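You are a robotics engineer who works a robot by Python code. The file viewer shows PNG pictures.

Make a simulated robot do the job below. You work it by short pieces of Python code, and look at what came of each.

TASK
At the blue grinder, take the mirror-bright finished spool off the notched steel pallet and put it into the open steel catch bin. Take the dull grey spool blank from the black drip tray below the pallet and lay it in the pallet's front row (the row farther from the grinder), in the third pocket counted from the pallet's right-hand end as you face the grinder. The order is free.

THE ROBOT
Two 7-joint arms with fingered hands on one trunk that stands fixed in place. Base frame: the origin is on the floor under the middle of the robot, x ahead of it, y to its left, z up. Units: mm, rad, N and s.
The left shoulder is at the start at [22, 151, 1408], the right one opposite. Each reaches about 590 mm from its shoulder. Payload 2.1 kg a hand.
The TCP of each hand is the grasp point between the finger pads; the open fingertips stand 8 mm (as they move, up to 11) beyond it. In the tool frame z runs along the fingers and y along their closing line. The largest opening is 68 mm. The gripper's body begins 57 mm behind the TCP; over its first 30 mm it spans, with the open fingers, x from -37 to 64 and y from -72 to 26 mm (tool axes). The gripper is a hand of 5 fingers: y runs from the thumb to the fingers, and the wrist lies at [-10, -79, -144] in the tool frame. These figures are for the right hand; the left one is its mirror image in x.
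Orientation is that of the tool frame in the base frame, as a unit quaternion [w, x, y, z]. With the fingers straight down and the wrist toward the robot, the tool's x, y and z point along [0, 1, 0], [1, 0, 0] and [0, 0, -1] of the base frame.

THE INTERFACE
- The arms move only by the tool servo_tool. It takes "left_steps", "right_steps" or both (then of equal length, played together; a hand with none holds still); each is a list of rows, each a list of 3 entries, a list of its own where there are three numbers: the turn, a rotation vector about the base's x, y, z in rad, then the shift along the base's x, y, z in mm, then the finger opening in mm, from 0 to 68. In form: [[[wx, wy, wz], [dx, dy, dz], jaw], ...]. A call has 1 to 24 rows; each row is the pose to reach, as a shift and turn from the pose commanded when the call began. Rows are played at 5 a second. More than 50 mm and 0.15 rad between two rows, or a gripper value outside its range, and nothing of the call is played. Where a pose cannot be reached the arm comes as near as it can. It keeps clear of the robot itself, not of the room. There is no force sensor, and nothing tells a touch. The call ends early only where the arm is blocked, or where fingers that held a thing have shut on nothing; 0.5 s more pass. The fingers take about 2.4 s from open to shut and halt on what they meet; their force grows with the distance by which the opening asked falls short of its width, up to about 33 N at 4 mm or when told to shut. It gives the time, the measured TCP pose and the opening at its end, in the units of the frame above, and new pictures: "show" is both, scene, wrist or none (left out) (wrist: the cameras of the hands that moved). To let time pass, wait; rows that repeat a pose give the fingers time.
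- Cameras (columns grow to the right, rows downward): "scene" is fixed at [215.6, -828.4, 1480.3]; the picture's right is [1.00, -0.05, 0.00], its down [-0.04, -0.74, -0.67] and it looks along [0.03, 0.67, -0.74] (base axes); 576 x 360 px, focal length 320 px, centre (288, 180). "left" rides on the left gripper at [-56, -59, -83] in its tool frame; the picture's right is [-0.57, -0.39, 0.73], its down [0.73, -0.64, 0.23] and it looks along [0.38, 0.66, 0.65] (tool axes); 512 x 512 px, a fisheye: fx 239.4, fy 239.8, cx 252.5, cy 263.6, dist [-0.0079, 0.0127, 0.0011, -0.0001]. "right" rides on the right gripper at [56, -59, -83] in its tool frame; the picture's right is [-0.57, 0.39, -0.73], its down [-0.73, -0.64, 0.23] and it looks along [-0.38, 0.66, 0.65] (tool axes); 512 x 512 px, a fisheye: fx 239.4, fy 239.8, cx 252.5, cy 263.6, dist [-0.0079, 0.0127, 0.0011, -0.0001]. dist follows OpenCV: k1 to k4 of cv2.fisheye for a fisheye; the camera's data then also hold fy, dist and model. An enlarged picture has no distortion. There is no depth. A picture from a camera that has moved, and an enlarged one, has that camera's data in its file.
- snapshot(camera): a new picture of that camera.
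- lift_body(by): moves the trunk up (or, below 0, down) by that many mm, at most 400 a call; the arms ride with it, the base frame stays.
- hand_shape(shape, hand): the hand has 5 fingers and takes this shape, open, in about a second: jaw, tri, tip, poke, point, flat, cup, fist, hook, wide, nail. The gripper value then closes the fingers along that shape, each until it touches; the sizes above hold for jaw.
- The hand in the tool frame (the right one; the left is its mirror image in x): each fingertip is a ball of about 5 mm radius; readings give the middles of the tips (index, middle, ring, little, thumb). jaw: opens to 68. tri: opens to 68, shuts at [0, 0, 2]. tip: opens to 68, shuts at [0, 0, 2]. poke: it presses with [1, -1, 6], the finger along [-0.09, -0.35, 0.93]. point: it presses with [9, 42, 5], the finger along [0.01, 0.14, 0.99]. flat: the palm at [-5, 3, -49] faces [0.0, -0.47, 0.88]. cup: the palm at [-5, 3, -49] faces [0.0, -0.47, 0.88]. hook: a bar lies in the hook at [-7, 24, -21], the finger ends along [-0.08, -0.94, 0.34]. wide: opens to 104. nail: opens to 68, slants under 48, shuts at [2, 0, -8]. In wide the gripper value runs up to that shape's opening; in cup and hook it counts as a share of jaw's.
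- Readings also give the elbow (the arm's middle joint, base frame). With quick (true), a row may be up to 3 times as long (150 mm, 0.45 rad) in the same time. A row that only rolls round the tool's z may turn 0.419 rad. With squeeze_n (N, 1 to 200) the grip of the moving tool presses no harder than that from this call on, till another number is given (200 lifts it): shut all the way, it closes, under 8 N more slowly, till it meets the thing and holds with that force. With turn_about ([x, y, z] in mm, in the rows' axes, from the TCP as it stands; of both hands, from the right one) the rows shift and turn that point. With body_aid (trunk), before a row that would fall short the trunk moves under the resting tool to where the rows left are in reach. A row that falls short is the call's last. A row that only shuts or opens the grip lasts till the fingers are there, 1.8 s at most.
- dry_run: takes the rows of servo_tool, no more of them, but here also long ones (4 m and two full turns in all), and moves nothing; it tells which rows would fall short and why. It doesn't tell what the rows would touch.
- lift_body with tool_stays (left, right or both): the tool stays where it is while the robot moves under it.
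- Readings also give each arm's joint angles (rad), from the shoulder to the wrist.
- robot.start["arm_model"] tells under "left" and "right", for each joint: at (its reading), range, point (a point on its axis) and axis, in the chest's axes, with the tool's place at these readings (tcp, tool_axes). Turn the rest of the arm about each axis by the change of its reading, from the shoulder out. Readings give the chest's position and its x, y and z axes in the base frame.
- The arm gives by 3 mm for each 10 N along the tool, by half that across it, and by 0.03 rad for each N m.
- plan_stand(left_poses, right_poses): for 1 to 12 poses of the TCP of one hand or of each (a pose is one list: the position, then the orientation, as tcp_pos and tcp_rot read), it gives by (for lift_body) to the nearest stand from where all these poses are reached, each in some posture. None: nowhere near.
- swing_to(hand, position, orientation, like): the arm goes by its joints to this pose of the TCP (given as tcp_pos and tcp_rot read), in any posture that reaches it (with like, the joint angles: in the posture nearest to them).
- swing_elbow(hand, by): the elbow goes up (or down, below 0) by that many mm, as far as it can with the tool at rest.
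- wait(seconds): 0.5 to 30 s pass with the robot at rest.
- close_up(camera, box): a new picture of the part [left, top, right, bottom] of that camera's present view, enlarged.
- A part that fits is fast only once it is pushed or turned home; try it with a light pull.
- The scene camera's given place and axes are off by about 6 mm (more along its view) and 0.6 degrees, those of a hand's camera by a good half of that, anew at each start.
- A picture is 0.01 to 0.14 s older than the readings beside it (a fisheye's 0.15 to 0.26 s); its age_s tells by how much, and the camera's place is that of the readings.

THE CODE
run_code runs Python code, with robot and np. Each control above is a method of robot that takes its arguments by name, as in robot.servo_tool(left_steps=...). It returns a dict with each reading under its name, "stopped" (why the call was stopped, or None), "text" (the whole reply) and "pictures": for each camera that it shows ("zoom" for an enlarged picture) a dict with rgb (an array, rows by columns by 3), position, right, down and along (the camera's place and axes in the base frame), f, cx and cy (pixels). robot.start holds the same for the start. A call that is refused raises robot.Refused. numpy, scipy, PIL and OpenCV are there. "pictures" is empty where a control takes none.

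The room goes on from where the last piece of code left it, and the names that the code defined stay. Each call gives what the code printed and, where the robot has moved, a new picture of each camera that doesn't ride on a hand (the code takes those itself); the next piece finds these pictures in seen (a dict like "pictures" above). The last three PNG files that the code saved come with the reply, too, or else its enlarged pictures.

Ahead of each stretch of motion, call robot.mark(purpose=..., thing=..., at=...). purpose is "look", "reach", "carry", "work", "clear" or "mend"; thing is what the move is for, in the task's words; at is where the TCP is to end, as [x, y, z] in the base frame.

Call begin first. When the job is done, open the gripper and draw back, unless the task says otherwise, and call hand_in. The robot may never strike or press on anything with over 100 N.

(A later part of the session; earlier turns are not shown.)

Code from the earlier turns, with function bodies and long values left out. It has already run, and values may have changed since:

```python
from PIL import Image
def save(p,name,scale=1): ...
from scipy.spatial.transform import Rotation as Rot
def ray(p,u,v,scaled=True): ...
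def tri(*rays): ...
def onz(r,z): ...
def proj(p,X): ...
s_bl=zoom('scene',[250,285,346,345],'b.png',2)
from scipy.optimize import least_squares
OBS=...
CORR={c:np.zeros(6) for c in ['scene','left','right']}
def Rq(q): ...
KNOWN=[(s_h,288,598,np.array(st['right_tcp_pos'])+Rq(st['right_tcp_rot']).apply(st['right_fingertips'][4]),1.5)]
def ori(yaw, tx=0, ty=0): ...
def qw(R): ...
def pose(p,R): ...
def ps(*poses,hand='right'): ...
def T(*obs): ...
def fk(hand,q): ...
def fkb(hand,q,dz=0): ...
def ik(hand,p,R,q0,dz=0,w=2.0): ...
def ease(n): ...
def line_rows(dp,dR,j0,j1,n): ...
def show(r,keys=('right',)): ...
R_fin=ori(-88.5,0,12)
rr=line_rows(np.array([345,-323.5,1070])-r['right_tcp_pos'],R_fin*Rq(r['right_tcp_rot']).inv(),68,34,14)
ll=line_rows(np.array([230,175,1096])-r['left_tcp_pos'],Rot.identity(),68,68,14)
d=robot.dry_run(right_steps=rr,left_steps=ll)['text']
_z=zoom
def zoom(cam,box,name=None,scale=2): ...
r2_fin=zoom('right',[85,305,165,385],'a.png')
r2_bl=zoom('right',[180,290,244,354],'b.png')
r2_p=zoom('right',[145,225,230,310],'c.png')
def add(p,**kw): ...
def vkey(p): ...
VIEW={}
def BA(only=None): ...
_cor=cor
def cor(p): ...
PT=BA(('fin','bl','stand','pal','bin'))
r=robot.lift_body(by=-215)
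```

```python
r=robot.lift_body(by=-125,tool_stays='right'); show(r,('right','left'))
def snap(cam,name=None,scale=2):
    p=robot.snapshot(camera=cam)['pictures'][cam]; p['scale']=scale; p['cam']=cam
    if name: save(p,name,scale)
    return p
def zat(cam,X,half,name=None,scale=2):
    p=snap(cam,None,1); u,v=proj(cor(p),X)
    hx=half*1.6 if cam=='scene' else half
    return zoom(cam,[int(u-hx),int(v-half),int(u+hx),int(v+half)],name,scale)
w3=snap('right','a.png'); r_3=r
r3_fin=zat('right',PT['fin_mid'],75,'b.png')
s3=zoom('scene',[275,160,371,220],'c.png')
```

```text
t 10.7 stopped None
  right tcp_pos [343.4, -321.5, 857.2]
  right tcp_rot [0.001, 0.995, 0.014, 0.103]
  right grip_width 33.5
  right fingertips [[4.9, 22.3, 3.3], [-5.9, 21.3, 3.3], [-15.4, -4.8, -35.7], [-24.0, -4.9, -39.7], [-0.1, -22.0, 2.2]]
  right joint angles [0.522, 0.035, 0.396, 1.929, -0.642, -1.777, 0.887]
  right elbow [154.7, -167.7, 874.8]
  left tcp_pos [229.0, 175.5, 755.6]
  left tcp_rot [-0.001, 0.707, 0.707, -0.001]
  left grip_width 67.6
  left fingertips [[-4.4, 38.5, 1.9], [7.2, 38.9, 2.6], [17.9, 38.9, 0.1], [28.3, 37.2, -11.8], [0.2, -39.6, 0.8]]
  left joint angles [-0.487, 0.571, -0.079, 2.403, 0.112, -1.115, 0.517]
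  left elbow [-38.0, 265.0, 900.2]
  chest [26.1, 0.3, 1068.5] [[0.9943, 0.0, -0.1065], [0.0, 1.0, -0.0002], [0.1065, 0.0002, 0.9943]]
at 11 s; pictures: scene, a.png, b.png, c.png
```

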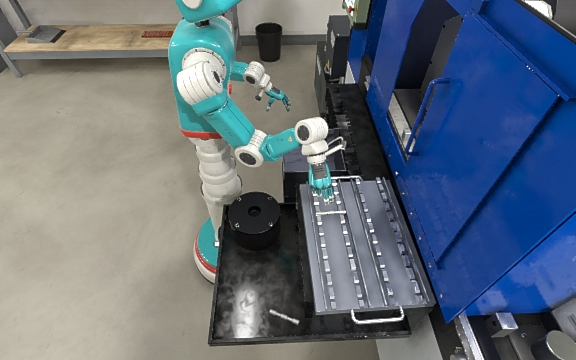

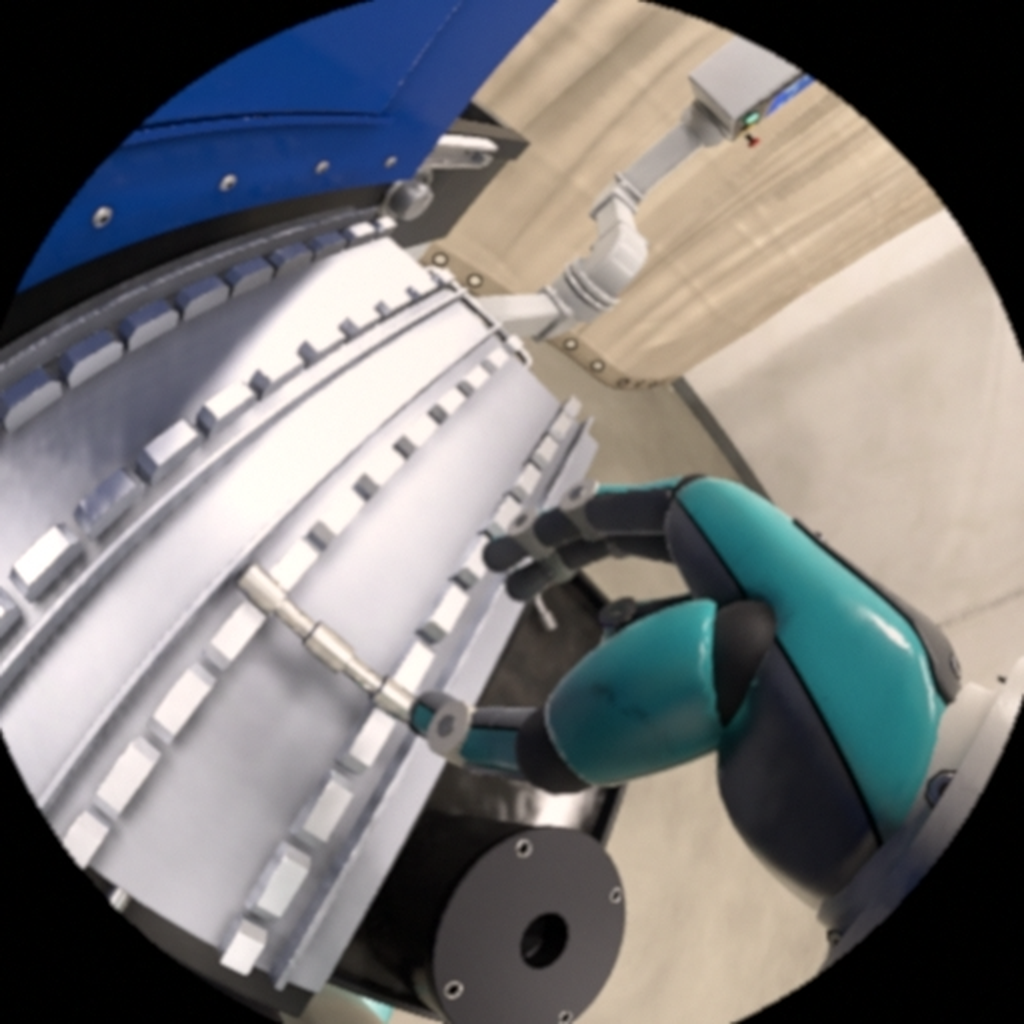

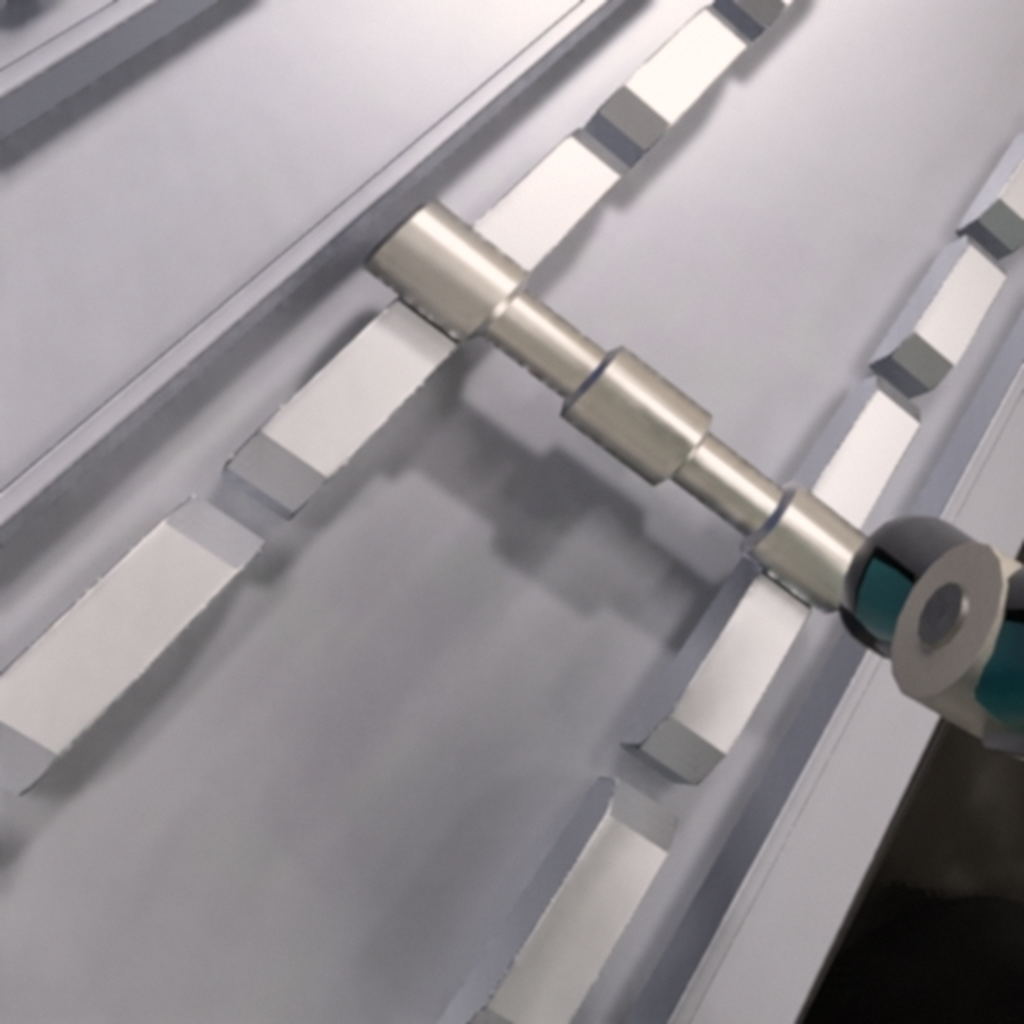

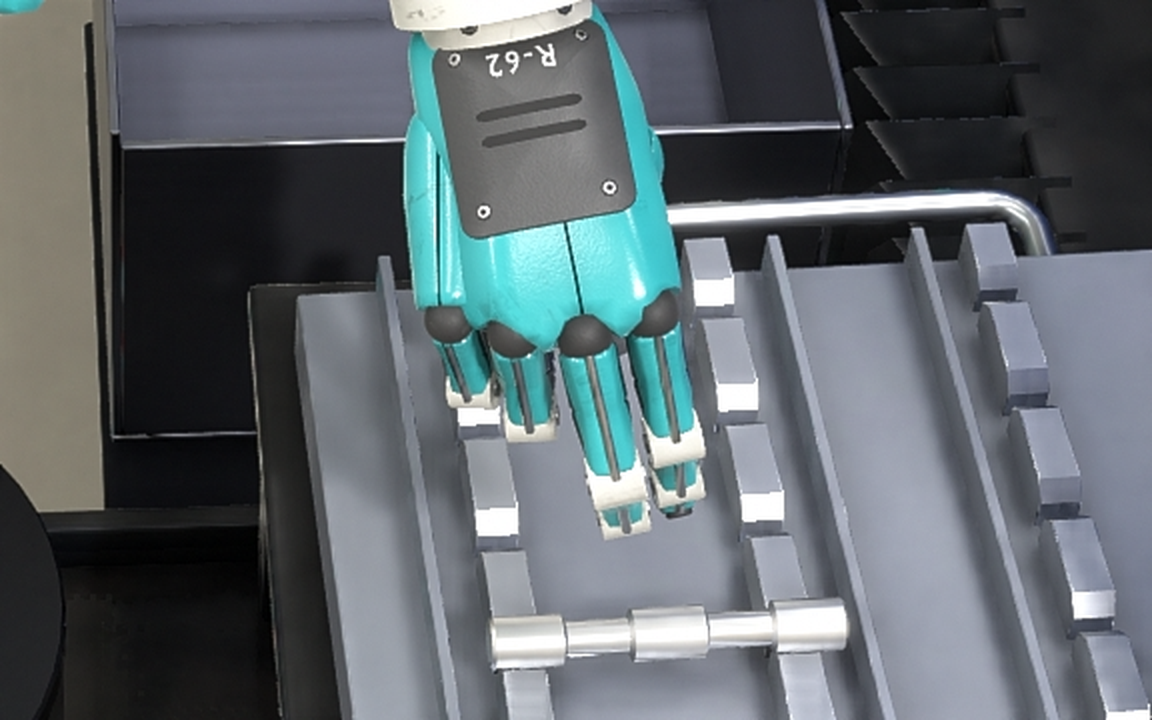

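```python
from PIL import ImageDraw
def tips(r,h='right'): return np.array(r[h+'_tcp_pos'])+Rq(r[h+'_tcp_rot']).apply(np.array(r[h+'_fingertips']))
def overlay(p,name,balls=(),pts=(),rad=5):
    s=p['scale']; im=Image.fromarray(p['rgb']); im=im.resize((int(im.width*s),int(im.height*s)),Image.LANCZOS); D=ImageDraw.Draw(im); c=cor(p)
    for B in balls:
        d=B-c['position']; d/=np.linalg.norm(d); a=np.cross(d,[0,0,1.]); a/=np.linalg.norm(a); b=np.cross(d,a)
        D.line([tuple(proj(c,B+rad*(a*np.cos(t)+b*np.sin(t)))) for t in np.linspace(0,2*np.pi,40)],fill=(255,0,0))
        print('ball at',proj(c,B).round())
    for X in list(pts)+list(balls):
        u,v=proj(c,X); D.line([u-6,v,u+6,v],fill=(255,0,0)); D.line([u,v-6,u,v+6],fill=(255,0,0))
    im.save(name)
add(r3_fin,fin_mid=(638,415),fin_far=(398,233))
PT=BA(('fin','bl'))
r3_t=zoom('right',[180,250,310,380])
overlay(r3_t,'a.png',tips(r_3)[[0,1,4]])
r3_p=zoom('right',[185,160,305,280],'b.png')
```

```text
scene [-1.5 -1.2 -5.5] [3.2 0.3 4.2]
left [-1.6 -2.5  1.6] [-0.7 -1.5  6.2]
right [3.6 3.9 0.9] [ 1.1 -1.7  2.4]
cost 49.3 known res [1.4]
fin_mid [ 358.8 -321.7  780.3] [0.5 0.6 0.8 0.3 0. ]
fin_near [ 319.3 -322.5  780.8] [0.9 0.5 0.3 0.2]
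fin_far [ 398.5 -320.6  780. ] [0.8 0.1 0.2 0.5 0. ]
bl_mid [ 224.7 -537.1  630. ] [0.2 0.2 0.2]
bl_near [ 188.5 -521.   630.5] [0.2 0.3 0.3]
bl_far [ 261.  -553.2  630.1] [0. 0.]
pocket3 [ 330.  -487.9  776.7] [ 392.  -485.9  776.9] [ 361.  -486.9  776.8] 1.8
ball at [524. 207.]
ball at [600. 315.]
ball at [280. 782.]
at 11 s; pictures: a.png, b.png
```

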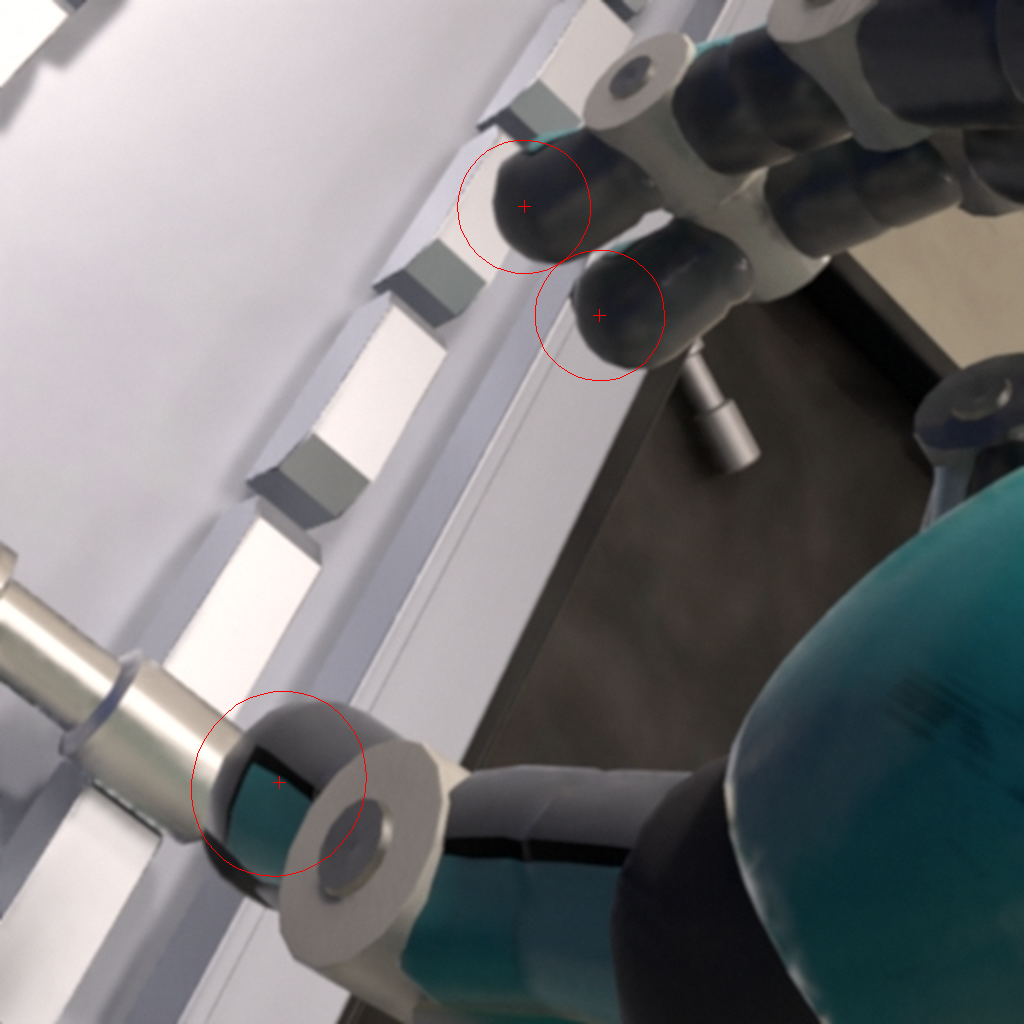

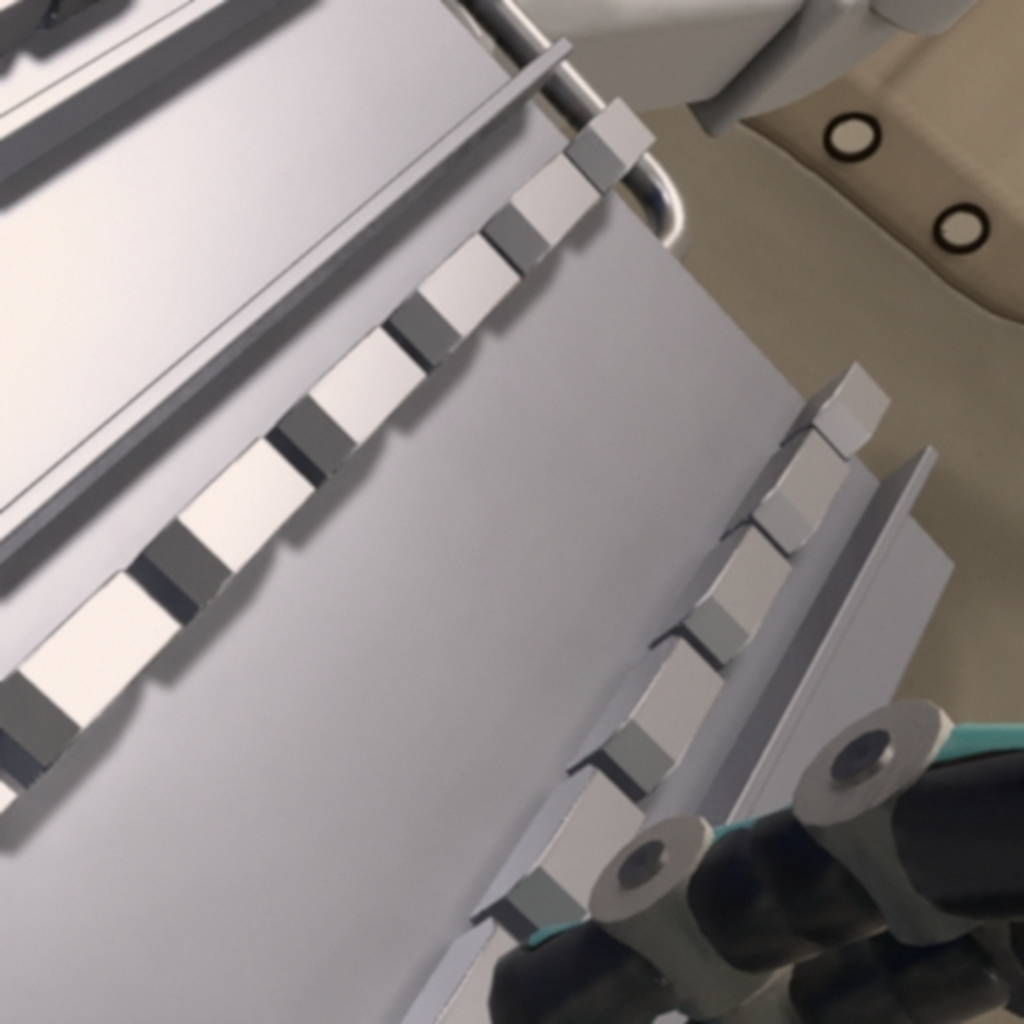

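```python
add(r3_p,fT2a=(510,201),fT2b=(550,246),fT2c=(602,194),fT2d=(563,153),fT3a=(417,290),fT3b=(461,338),fT3c=(521,277),fT3d=(480,232),fT4a=(308,393),fT4b=(357,445),fT4c=(428,373),fT4d=(383,325),
 nT2a=(775,485),nT2b=(813,527),nT2c=(851,467),nT2d=(815,429),nT3a=(710,594),nT3b=(751,636),nT3c=(793,567),nT3d=(755,526),nT4a=(630,719),nT4b=(676,762),nT4c=(725,682),nT4d=(682,639),pal_c=(955,566))
add(r3_t,bl_near=(742,462))
PT=BA(('fin','bl'))
t3=tips(r_3)
KNOWN+= [(r3_t,555,202,t3[0],1.2),(r3_t,635,307,t3[1],1.2),(r3_t,305,792,t3[4],1.2)]
PT=BA(('fin','bl','stand','pal','bin'))
overlay(s3,'a.png',t3)
CH=np.array(r['chest position']); CA=np.array(r['chest axes']).T
print(fkb('right',r['right_joint angles'])[0])
```

```text
scene [-2. -1. -6.] [ 3.2 -0.7  7. ]
left [-1.3 -2.1  1. ] [-0.3 -2.1  6.4]
right [2.9 4.2 0.2] [ 1.3 -2.   2.9]
cost 56.4 known res [1.3]
fin_mid [ 358.6 -321.7  781.8] [0.4 0.5 0.9 0.2 0.1]
fin_near [ 319.2 -322.6  782.5] [0.9 0.5 0.3 0.2]
fin_far [ 398.  -320.6  781.7] [0.8 0.2 0.3 0.4 0.1]
bl_mid [ 225.1 -536.2  632.6] [0.1 0.2 0.2]
bl_near [ 189.1 -520.3  632.8] [0.1 0.3 0.5 0.2]
bl_far [ 261.3 -552.4  632.6] [0.1 0.1]
pocket3 [ 329.9 -487.2  778.4] [ 391.6 -485.2  778.9] [ 360.7 -486.2  778.7] 1.8
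scene [-2.8 -0.4 -6.1] [ 2.9 -0.2  7.1]
left [-1.8 -2.2  1.4] [ 0.2 -1.6  7.6]
right [2.9 4.  0.4] [-0.5 -1.4  3.8]
cost 58.7 known res [0.9 0.8 1.3 0.2]
fin_mid [ 359.1 -321.4  779.3] [0.4 0.5 0.9 0.2 0.1]
fin_near [ 319.6 -322.3  779.9] [0.8 0.5 0.3 0.1]
fin_far [ 398.6 -320.2  779.2] [0.8 0.2 0.3 0.4 0.1]
bl_mid [ 225.3 -536.4  629.6] [0.2 0.3 0.2]
bl_near [ 189.3 -520.4  629.8] [0.2 0.3 0.6 0.2]
bl_far [ 261.6 -552.6  629.6] [0. 0.]
bin_-x-y [ 242.4 -144.2  758.1] [1.1 0.7 1. ]
bin_+x-y [ 432.5 -143.2  753.4] [0.4 0.4 0.5]
bin_-x+y [242.8  19.7 759.8] [0.4 0.1 0.2]
bin_+x+y [433.3  17.2 754.5] [0.6 0.6 0.8]
bin_+x+y_hi [433.7  18.6 790.3] [0.6 0.2 0.3]
bin_floor_+x+y [430.4  17.1 636.1] [1.5 0.5 1.1]
pal_-x+y [ 284.3 -204.8  763. ] [0.2 0.3 0.4]
stand_c [ 273.9 -541.6  740.4] [0.  0.1]
pal_c [ 295.1 -573.3  762.7] [0.3 0.1 0.2]
pocket3 [ 330.3 -487.2  775.9] [ 392.1 -485.2  776.3] [ 361.2 -486.2  776.1] 1.8
ball at [675. 501.]
ball at [623. 507.]
ball at [535. 300.]
ball at [490. 295.]
ball at [618. 339.]
[ 341.69450354 -318.88212832  858.63220056]
at 11 s; pictures: a.png
```

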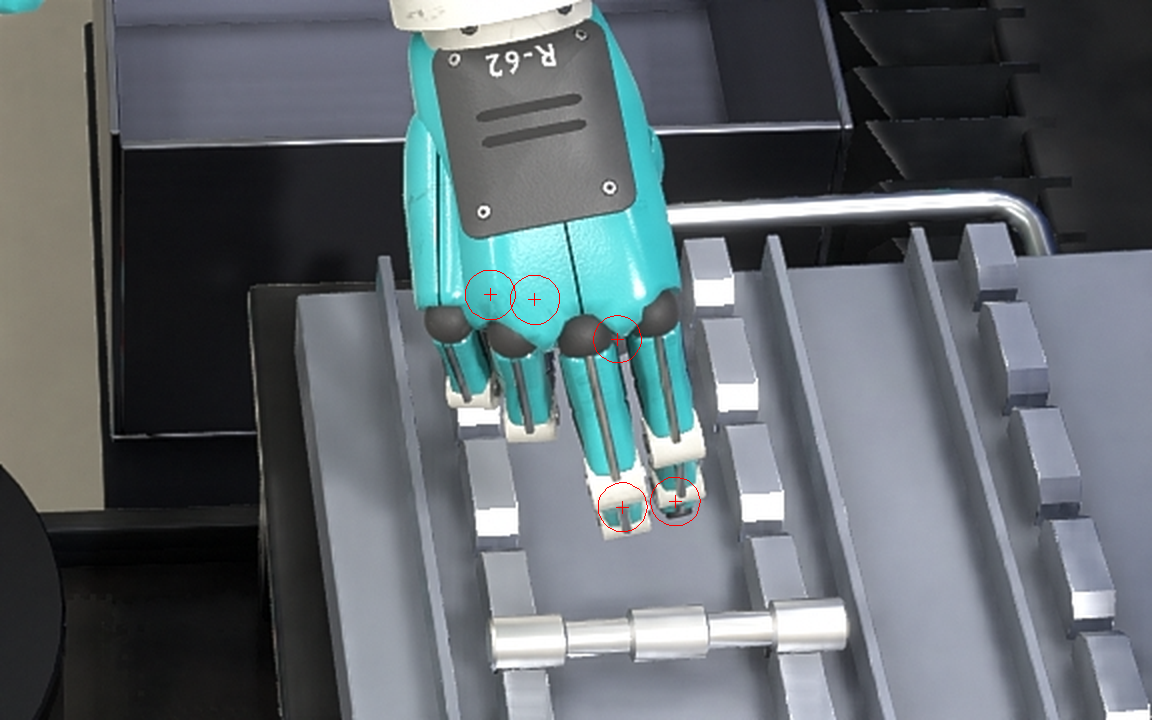

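```python
def go(r,p,R=None,j0=None,j1=None,n=6,dry=False,**kw):
    dR=Rot.identity() if R is None else R*Rq(r['right_tcp_rot']).inv()
    rows=line_rows(np.array(p,float)-r['right_tcp_pos'],dR,j0,j0 if j1 is None else j1,n)
    if dry: print(robot.dry_run(right_steps=rows)['text']); return r
    return robot.servo_tool(right_steps=rows,**kw)
robot.mark(purpose='reach',thing='finished spool',at=[359,-321.4,780])
dp=np.array([359,-321.4,780])-r['right_tcp_pos']
rows=[[[0,0,0],[dp[0]*min(1,1-(1-s)**2),dp[1]*s,dp[2]*s],34] for s in ease(6)]
r=robot.servo_tool(right_steps=rows); show(r); r_4=r
w4=snap('right'); overlay(w4,'a.png',tips(r)[[0,1,4]],[PT['fin_mid'],PT['fin_near'],PT['fin_far']])
r4=zoom('right',[150,230,310,390]); overlay(r4,'b.png',tips(r)[[0,1,4]],[PT['fin_mid'],PT['fin_near'],PT['fin_far']])
s4=zoom('scene',[282,175,378,235],'c.png')
```

```text
t 12.4 stopped None
  right tcp_pos [358.9, -322.8, 777.6]
  right tcp_rot [0.001, 0.995, 0.014, 0.102]
  right grip_width 33.5
  right fingertips [[4.9, 22.3, 3.3], [-5.9, 21.3, 3.3], [-15.4, -4.8, -35.7], [-24.0, -4.9, -39.7], [-0.1, -22.0, 2.2]]
  right joint angles [0.382, 0.166, 0.246, 1.641, -0.475, -1.559, 1.255]
  right elbow [125.7, -194.2, 866.7]
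  chest [26.1, 0.2, 1068.0] [[0.9943, 0.0, -0.1067], [0.0, 1.0, -0.0001], [0.1067, 0.0001, 0.9943]]
ball at [494. 551.]
ball at [516. 582.]
ball at [430. 704.]
ball at [638. 264.]
ball at [697. 349.]
ball at [450. 710.]
at 12 s; pictures: scene, a.png, b.png, c.png
```

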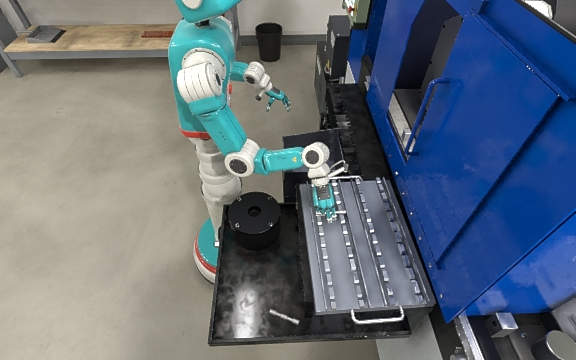

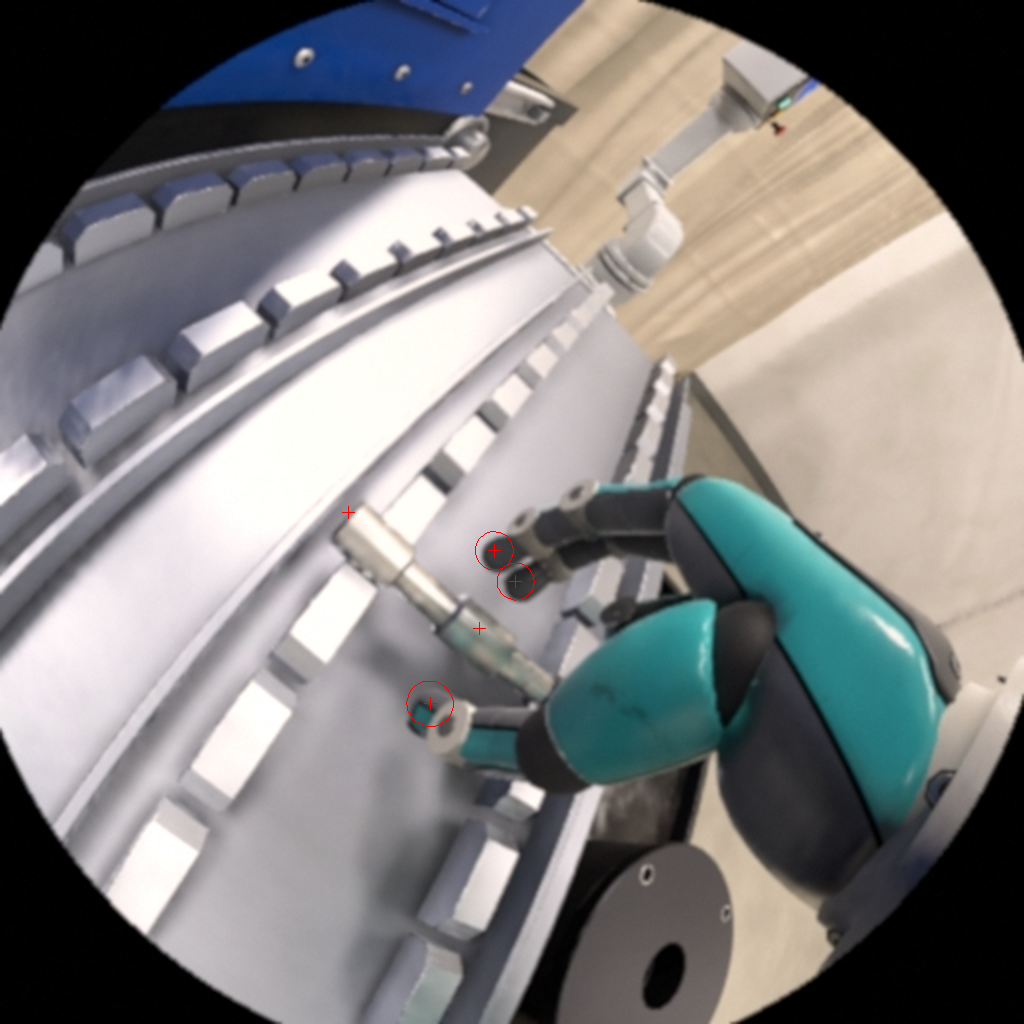

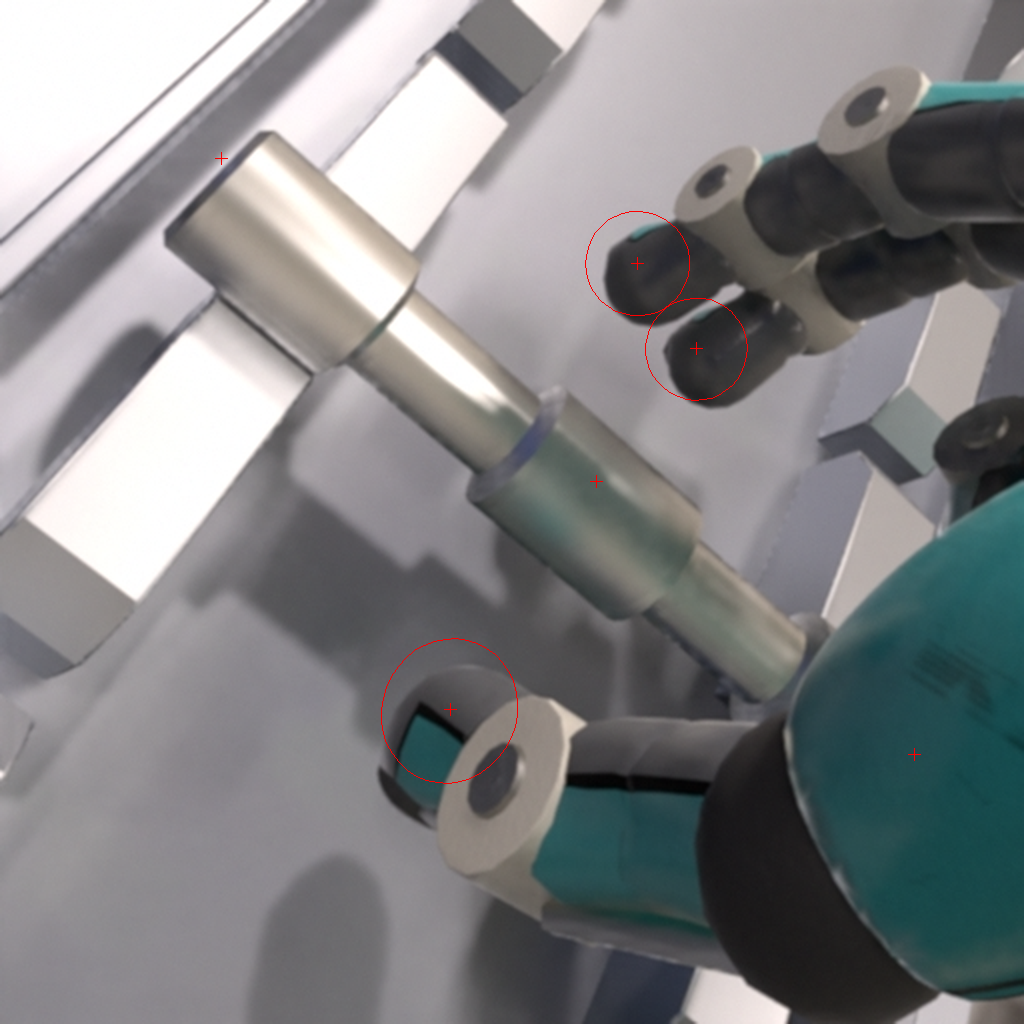

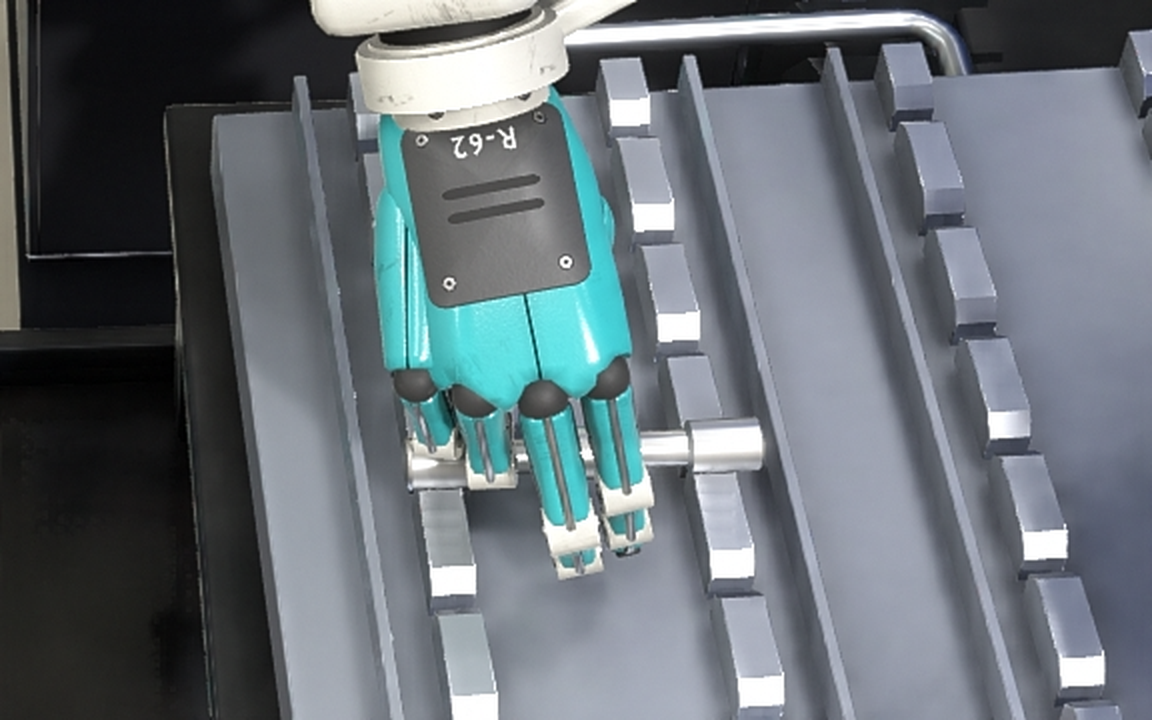

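```python
add(r4,fin_mid=(586,504),fin_far=(218,187))
r=robot.servo_tool(right_steps=[[[0,0,0],[0,0,0],0]],squeeze_n=14); show(r); r_5=r
r5=zoom('right',[150,230,310,390]); overlay(r5,'b.png',tips(r)[[0,1,4]],[PT['fin_mid'],PT['fin_near'],PT['fin_far']])
s5=zoom('scene',[282,175,378,235],'c.png')
from scipy.interpolate import PchipInterpolator
def path_rows(r,way,n,jaw,base=None):
    # way: list of (pos,R); smooth curve through them, eased in time
    p0=np.array(r['right_tcp_pos'],float) if base is None else np.array(base,float); R_=Rq(r['right_tcp_rot'])
    V=np.array([np.zeros(6)]+[np.r_[(R*R_.inv()).as_rotvec(),np.array(p,float)-p0] for p,R in way])
    D=np.diff(V,axis=0); L=np.r_[0,np.cumsum(np.maximum(np.linalg.norm(D[:,3:],axis=1),333*np.linalg.norm(D[:,:3],axis=1)))]
    s=ease(n); Y=PchipInterpolator(L/L[-1],V)(s)
    D=np.diff(np.vstack([np.zeros(6),Y]),axis=0)
    print('max step',np.linalg.norm(D[:,3:],axis=1).max().round(1),np.linalg.norm(D[:,:3],axis=1).max().round(3))
    j=jaw if isinstance(jaw,tuple) else (jaw,jaw)
    return [[y[:3].tolist(),y[3:].tolist(),float(j[0]+(j[1]-j[0])*k)] for y,k in zip(Y,s)]
def sim(r,rows,dz=0,every=1):
    global CH,CA
    CH=np.array(r['chest position']); CA=np.array(r['chest axes']).T
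    q=r['right_joint angles']
    for i,(w,d,j) in enumerate(rows):
        p=np.array(r['right_tcp_pos'])+d; R=Rot.from_rotvec(w)*Rq(r['right_tcp_rot'])
        q,e=ik('right',p,R,q,dz); pts=fkb('right',q,dz)[2]
        if i%every==0 or i==len(rows)-1: print(i,p.round(),q.round(2),round(e,1),'elb',pts[3].round(),'wr',pts[5].round(),'cam',(p+R.apply([63,-70,-94])).round())
R_bin=ori(-35,18,5)
rows=path_rows(r,[((358,-321,808),R_fin),((356,-270,835),ori(-80,3,12)),((352,-150,830),ori(-50,13,8)),((350,-88,790),R_bin)],13,0)
sim(r,rows,every=2)
rows2=path_rows(r,[((358,-321,808),R_fin),((356,-270,835),ori(-80,3,12)),((352,-150,830),ori(-50,13,8)),((350,-88,785),R_bin),((350,-85,650),R_bin)],20,0)
sim(r,rows2,every=2)
print(robot.dry_run(right_steps=rows2)['text'])
```

```text
t 14.4 stopped None
  right tcp_pos [358.8, -322.5, 777.9]
  right tcp_rot [0.001, 0.995, 0.016, 0.101]
  right grip_width 6.3
  right fingertips [[2.1, 4.0, 1.0], [-7.4, 0.6, -0.4], [-16.4, -4.5, -40.2], [-23.9, -5.5, -43.6], [1.4, -1.7, -0.9]]
  right joint angles [0.382, 0.166, 0.246, 1.642, -0.475, -1.56, 1.253]
  right elbow [125.7, -194.2, 866.7]
  chest [26.1, 0.3, 1068.0] [[0.9943, 0.0001, -0.1067], [-0.0001, 1.0, -0.0002], [0.1067, 0.0002, 0.9943]]
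ball at [591. 425.]
ball at [651. 525.]
ball at [583. 480.]
max step 34.9 0.115
0 [ 359. -322.  786.] [ 0.4   0.17  0.25  1.65 -0.47 -1.58  1.24] 0.0 elb [ 129. -192.  869.] wr [ 317. -244.  925.] cam [ 399. -251.  891.]
2 [ 357. -297.  828.] [ 0.43  0.16  0.22  1.84 -0.45 -1.77  1.12] 0.0 elb [ 136. -188.  871.] wr [ 311. -225.  969.] cam [ 393. -226.  935.]
4 [ 355. -238.  835.] [ 0.4   0.09  0.11  1.99 -0.4  -1.87  1.03] 0.0 elb [ 131. -170.  866.] wr [ 299. -186.  980.] cam [ 378. -168.  945.]
6 [ 353. -193.  833.] [ 0.4   0.04  0.03  2.02 -0.33 -1.92  0.93] 0.0 elb [ 132. -158.  865.] wr [ 296. -161.  984.] cam [ 369. -125.  946.]
8 [ 352. -150.  830.] [ 0.42 -0.   -0.06  2.01 -0.27 -1.96  0.85] 0.0 elb [ 135. -146.  867.] wr [ 300. -134.  985.] cam [361. -84. 945.]
10 [ 351. -106.  806.] [ 0.41 -0.05 -0.16  1.9  -0.22 -1.89  0.8 ] 0.0 elb [ 132. -133.  866.] wr [ 307. -103.  964.] cam [354. -41. 921.]
12 [350. -88. 790.] [ 0.4  -0.07 -0.2   1.82 -0.21 -1.84  0.78] 0.0 elb [ 131. -127.  866.] wr [311. -88. 950.] cam [352. -23. 906.]
max step 34.3 0.111
0 [ 359. -322.  785.] [ 0.4   0.17  0.25  1.64 -0.47 -1.57  1.24] 0.0 elb [ 129. -192.  869.] wr [ 317. -244.  923.] cam [ 399. -251.  889.]
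2 [ 357. -309.  822.] [ 0.43  0.17  0.24  1.79 -0.46 -1.73  1.15] 0.0 elb [ 136. -191.  872.] wr [ 313. -234.  961.] cam [ 395. -238.  928.]
4 [ 355. -254.  835.] [ 0.41  0.1   0.14  1.96 -0.42 -1.85  1.06] 0.0 elb [ 133. -174.  867.] wr [ 301. -196.  979.] cam [ 382. -184.  945.]
6 [ 354. -216.  834.] [ 0.4   0.06  0.07  2.01 -0.36 -1.89  0.98] 0.0 elb [ 131. -164.  865.] wr [ 297. -174.  982.] cam [ 373. -147.  946.]
8 [ 353. -181.  832.] [ 0.41  0.03  0.01  2.02 -0.31 -1.93  0.91] 0.0 elb [ 133. -155.  866.] wr [ 297. -154.  985.] cam [ 366. -113.  946.]
10 [ 352. -145.  829.] [ 0.42 -0.01 -0.07  2.   -0.26 -1.96  0.84] 0.0 elb [ 136. -145.  867.] wr [ 300. -131.  985.] cam [360. -79. 944.]
12 [ 350. -100.  805.] [ 0.41 -0.06 -0.18  1.88 -0.22 -1.89  0.79] 0.0 elb [ 134. -131.  867.] wr [309. -98. 964.] cam [353. -34. 921.]
14 [350. -87. 767.] [ 0.36 -0.07 -0.21  1.75 -0.21 -1.73  0.8 ] 0.0 elb [ 123. -128.  863.] wr [311. -87. 927.] cam [352. -22. 883.]
16 [350. -85. 712.] [ 0.32 -0.06 -0.21  1.54 -0.21 -1.48  0.86] 0.0 elb [ 113. -130.  859.] wr [311. -86. 872.] cam [352. -20. 828.]
18 [350. -85. 658.] [ 0.34 -0.06 -0.21  1.24 -0.22 -1.21  0.92] 0.0 elb [ 118. -129.  860.] wr [311. -85. 818.] cam [352. -20. 773.]
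19 [350. -85. 650.] [ 0.35 -0.06 -0.21  1.19 -0.22 -1.17  0.93] 0.0 elb [ 120. -129.  861.] wr [311. -85. 810.] cam [352. -20. 766.]
every row is in reach
right fingertips at the last pose, as now bent (base frame): [[354.0, -85.0, 649.0], [346.0, -90.0, 650.0], [345.0, -104.0, 689.0], [341.0, -112.0, 692.0], [350.0, -83.0, 653.0]]
at 14 s; pictures: scene, b.png, c.png
```

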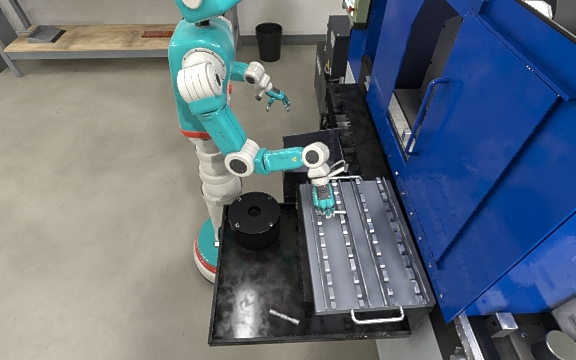

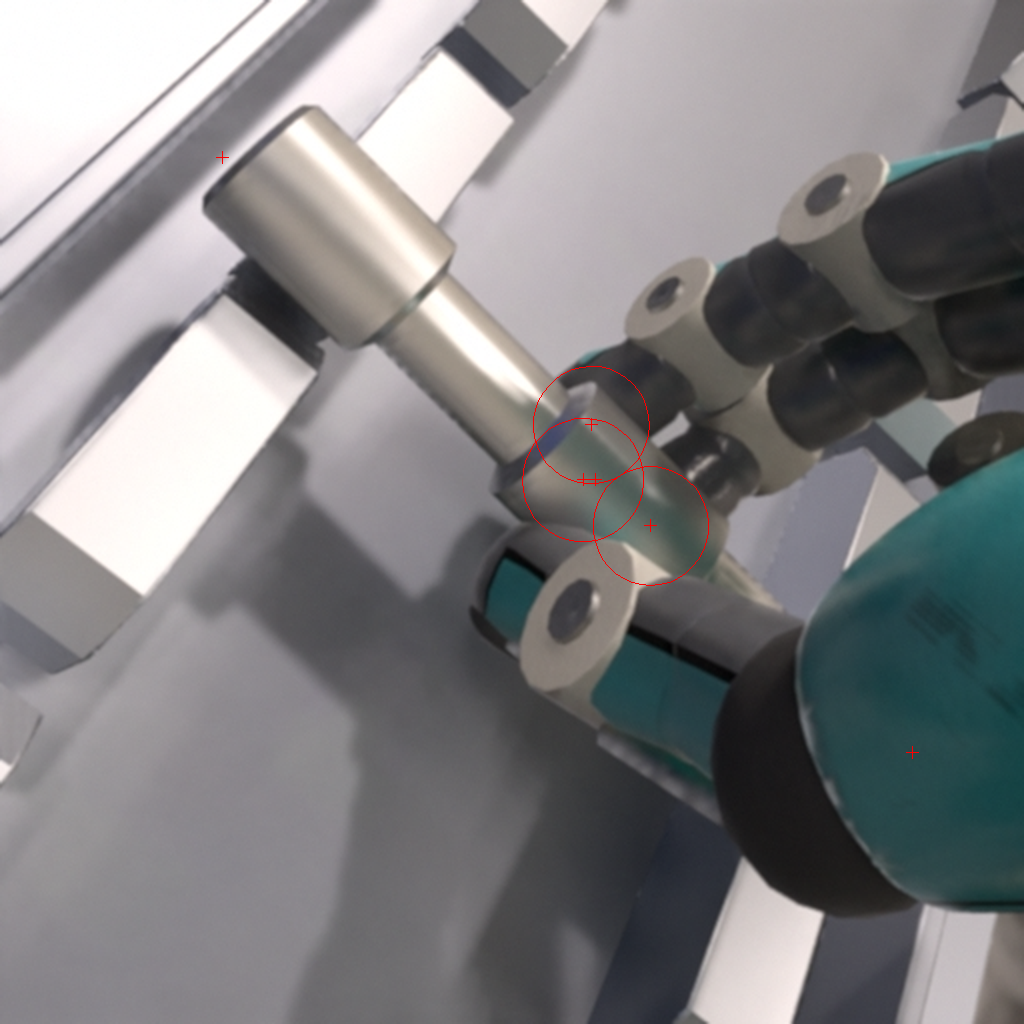

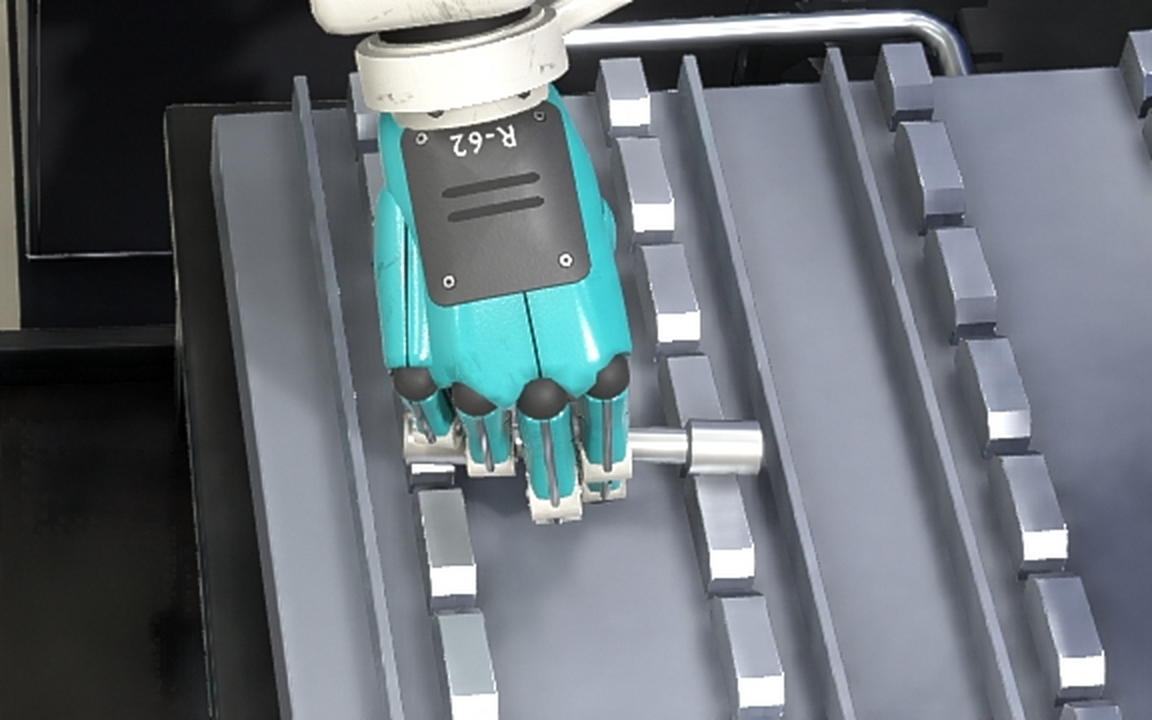

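```python
HS={'k_lit':(-32,3,-50,7),'k_ring':(-20,12,-50,7),'k_mid':(-6,15,-52,7),'k_ind':(9,13,-53,7),'pip_m':(-6,36,-25,7),'pip_r':(-19,18,-17,7),'pip_l':(-30,12,-24,7),'pip_i':(7,27,-22,7),
'palm1':(-24,-20,-72,15),'palm2':(3,-20,-72,15),'flange':(-10,-46,-100,27),'l6':(-10,-62,-122,30),'wrist':(-10,-79,-144,40),'cam1':(58,-62,-86,13),'cam2':(64,-73,-97,13),'cable':(68,-82,-107,4),'th1':(0,-28,-15,7),'th2':(3,-28,-50,12)}
BOX={'bin-x':((240,-145,630),(244,20,760)),'bin+x':((431,-145,630),(435,20,755)),'bin-y':((240,-146,630),(435,-142,758)),'bin+y':((240,17,630),(435,21,785)),
'pallet':((286,-575,750),(545,-204,763)),'racks':((310,-573,763),(535,-204,779)),'handle':((355,-204,750),(460,-170,765)),'stand':((272,-545,725),(560,-182,743)),'leg':((274,-543,620),(298,-520,730)),
'rim-y':((36,-600,620),(500,-587,643)),'rim-x':((36,-600,620),(50,-177,643)),'grinder':((520,-700,800),(700,200,1500))}
def dbox(P,b): return np.linalg.norm(np.maximum(0,np.maximum(np.array(b[0])-P,P-np.array(b[1]))))
def denv(P):
    d={k:dbox(P,b) for k,b in BOX.items()}
    d['drum']=np.hypot(max(0,np.hypot(P[0]-148,P[1]+265)-77),max(0,P[2]-724))
    k=min(d,key=d.get); return d[k],k
def clear(p,R,elbow=None,n=3):
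    out=[]
    for k,s in HS.items():
        d,o=denv(np.array(p)+R.apply(s[:3])); out.append((round(d-s[3]),k,o))
    if elbow is not None:
        w=np.array(p)+R.apply([-10,-79,-144])
        for t in np.linspace(0,1,6)[:-1]:
            d,o=denv(elbow+(w-elbow)*t); out.append((round(d-(52 if t==0 else 44-14*t)),'fore%.1f'%t,o))
    return sorted(out)[:n]
for yaw,tx in [(-35,18),(-45,15),(-55,15),(-55,10),(-70,18),(-88,20)]:
    for p in [(350,-72,648),(360,-75,648)]:
        print(yaw,tx,p,clear(p,ori(yaw,tx,12),np.array([120,-129,861])))
```

```text
-35 18 (350, -72, 648) [(20, 'k_lit', 'bin-y'), (21, 'cam2', 'bin+y'), (23, 'palm1', 'bin-y')]
-35 18 (360, -75, 648) [(17, 'k_lit', 'bin-y'), (20, 'palm1', 'bin-y'), (21, 'k_ring', 'bin-y')]
-45 15 (350, -72, 648) [(16, 'cam2', 'bin+y'), (19, 'cable', 'bin+y'), (23, 'fore0.8', 'bin-x')]
-45 15 (360, -75, 648) [(19, 'cam2', 'bin+y'), (21, 'k_lit', 'bin-y'), (22, 'cable', 'bin+y')]
-55 15 (350, -72, 648) [(17, 'cam2', 'bin+y'), (20, 'cable', 'bin+y'), (23, 'pip_m', 'bin-y')]
-55 15 (360, -75, 648) [(20, 'cam2', 'bin+y'), (20, 'pip_m', 'bin-y'), (23, 'cable', 'bin+y')]
-55 10 (350, -72, 648) [(8, 'cam2', 'bin+y'), (10, 'cable', 'bin+y'), (17, 'cam1', 'bin+y')]
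-55 10 (360, -75, 648) [(11, 'cam2', 'bin+y'), (13, 'cable', 'bin+y'), (20, 'cam1', 'bin+y')]
-70 18 (350, -72, 648) [(20, 'pip_m', 'bin-y'), (27, 'fore0.8', 'bin-x'), (28, 'cam2', 'bin+y')]
-70 18 (360, -75, 648) [(17, 'pip_m', 'bin-y'), (26, 'k_mid', 'bin-y'), (26, 'k_ring', 'bin-y')]
-88 20 (350, -72, 648) [(21, 'pip_m', 'bin-y'), (27, 'wrist', 'bin+y'), (30, 'cam1', 'bin+x')]
-88 20 (360, -75, 648) [(18, 'pip_m', 'bin-y'), (20, 'cam1', 'bin+x'), (23, 'cam2', 'bin+x')]
at 14 s; pictures: none, as the robot has not moved
```

```python
R_bin=ori(-70,17,12)
rows=path_rows(r,[((358.5,-322,800),R_fin),((356,-280,822),ori(-85,1,12)),((351,-140,816),ori(-74,9,12)),((348,-70,775),ori(-70,15,12))],12,0)
sim(r,rows,every=2)
d=robot.dry_run(right_steps=rows)['text']; print(d)
if d.startswith('every row'):
    robot.mark(purpose='carry',thing='finished spool into the catch bin',at=[348,-69,648])
    r=robot.servo_tool(right_steps=rows); show(r); r_6=r
    w6=snap('right','a.png')
    r6=zoom('right',[150,230,310,390],'b.png')
    s6=zoom('scene',[265,115,377,185],'c.png')
```

```text
max step 31.7 0.055
0 [ 359. -322.  785.] [ 0.4   0.17  0.25  1.64 -0.47 -1.57  1.24] 0.0 elb [ 129. -192.  869.] wr [ 318. -244.  923.] cam [ 399. -251.  890.]
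2 [ 357. -297.  819.] [ 0.42  0.14  0.21  1.81 -0.48 -1.74  1.17] 0.0 elb [ 134. -185.  869.] wr [ 313. -222.  958.] cam [ 395. -226.  924.]
4 [ 354. -235.  821.] [ 0.38  0.03  0.07  1.93 -0.54 -1.83  1.17] 0.0 elb [ 128. -158.  864.] wr [ 304. -170.  964.] cam [ 386. -165.  930.]
6 [ 352. -173.  819.] [ 0.36 -0.08 -0.06  1.96 -0.58 -1.88  1.2 ] 0.0 elb [ 124. -129.  863.] wr [ 299. -121.  966.] cam [ 380. -107.  931.]
8 [ 350. -115.  808.] [ 0.34 -0.19 -0.17  1.92 -0.61 -1.87  1.27] 0.0 elb [ 118. -102.  865.] wr [297. -78. 959.] cam [375. -56. 925.]
10 [348. -75. 779.] [ 0.3  -0.26 -0.22  1.79 -0.6  -1.77  1.37] 0.0 elb [109. -87. 866.] wr [297. -49. 933.] cam [374. -22. 898.]
11 [348. -70. 775.] [ 0.3  -0.27 -0.22  1.77 -0.59 -1.75  1.38] 0.0 elb [108. -85. 866.] wr [297. -45. 929.] cam [374. -18. 895.]
every row is in reach
right fingertips at the last pose, as now bent (base frame): [[352.0, -72.0, 774.0], [342.0, -71.0, 775.0], [327.0, -82.0, 812.0], [319.0, -85.0, 814.0], [349.0, -68.0, 778.0]]
t 17.3 stopped stopped in row 12 (right hand): the held thing left the tool; the commanded pose is now the measured one
  right tcp_pos [348.3, -70.2, 774.3]
  right tcp_rot [-0.146, 0.974, 0.154, 0.08]
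  right grip_width 0.0
  right fingertips [[5.3, -0.7, -0.2], [-7.6, -4.7, -0.7], [-18.0, -3.6, -40.8], [-24.5, -5.7, -45.7], [0.0, 4.8, -1.8]]
  right joint angles [0.393, -0.003, -0.478, 1.775, -0.297, -1.897, 1.679]
  right elbow [124.2, -137.8, 863.1]
  chest [27.6, 2.0, 1068.3] [[0.9943, -0.0001, -0.1064], [0.0, 1.0, -0.0009], [0.1064, 0.0009, 0.9943]]
at 17 s; pictures: scene, a.png, b.png, c.png
```

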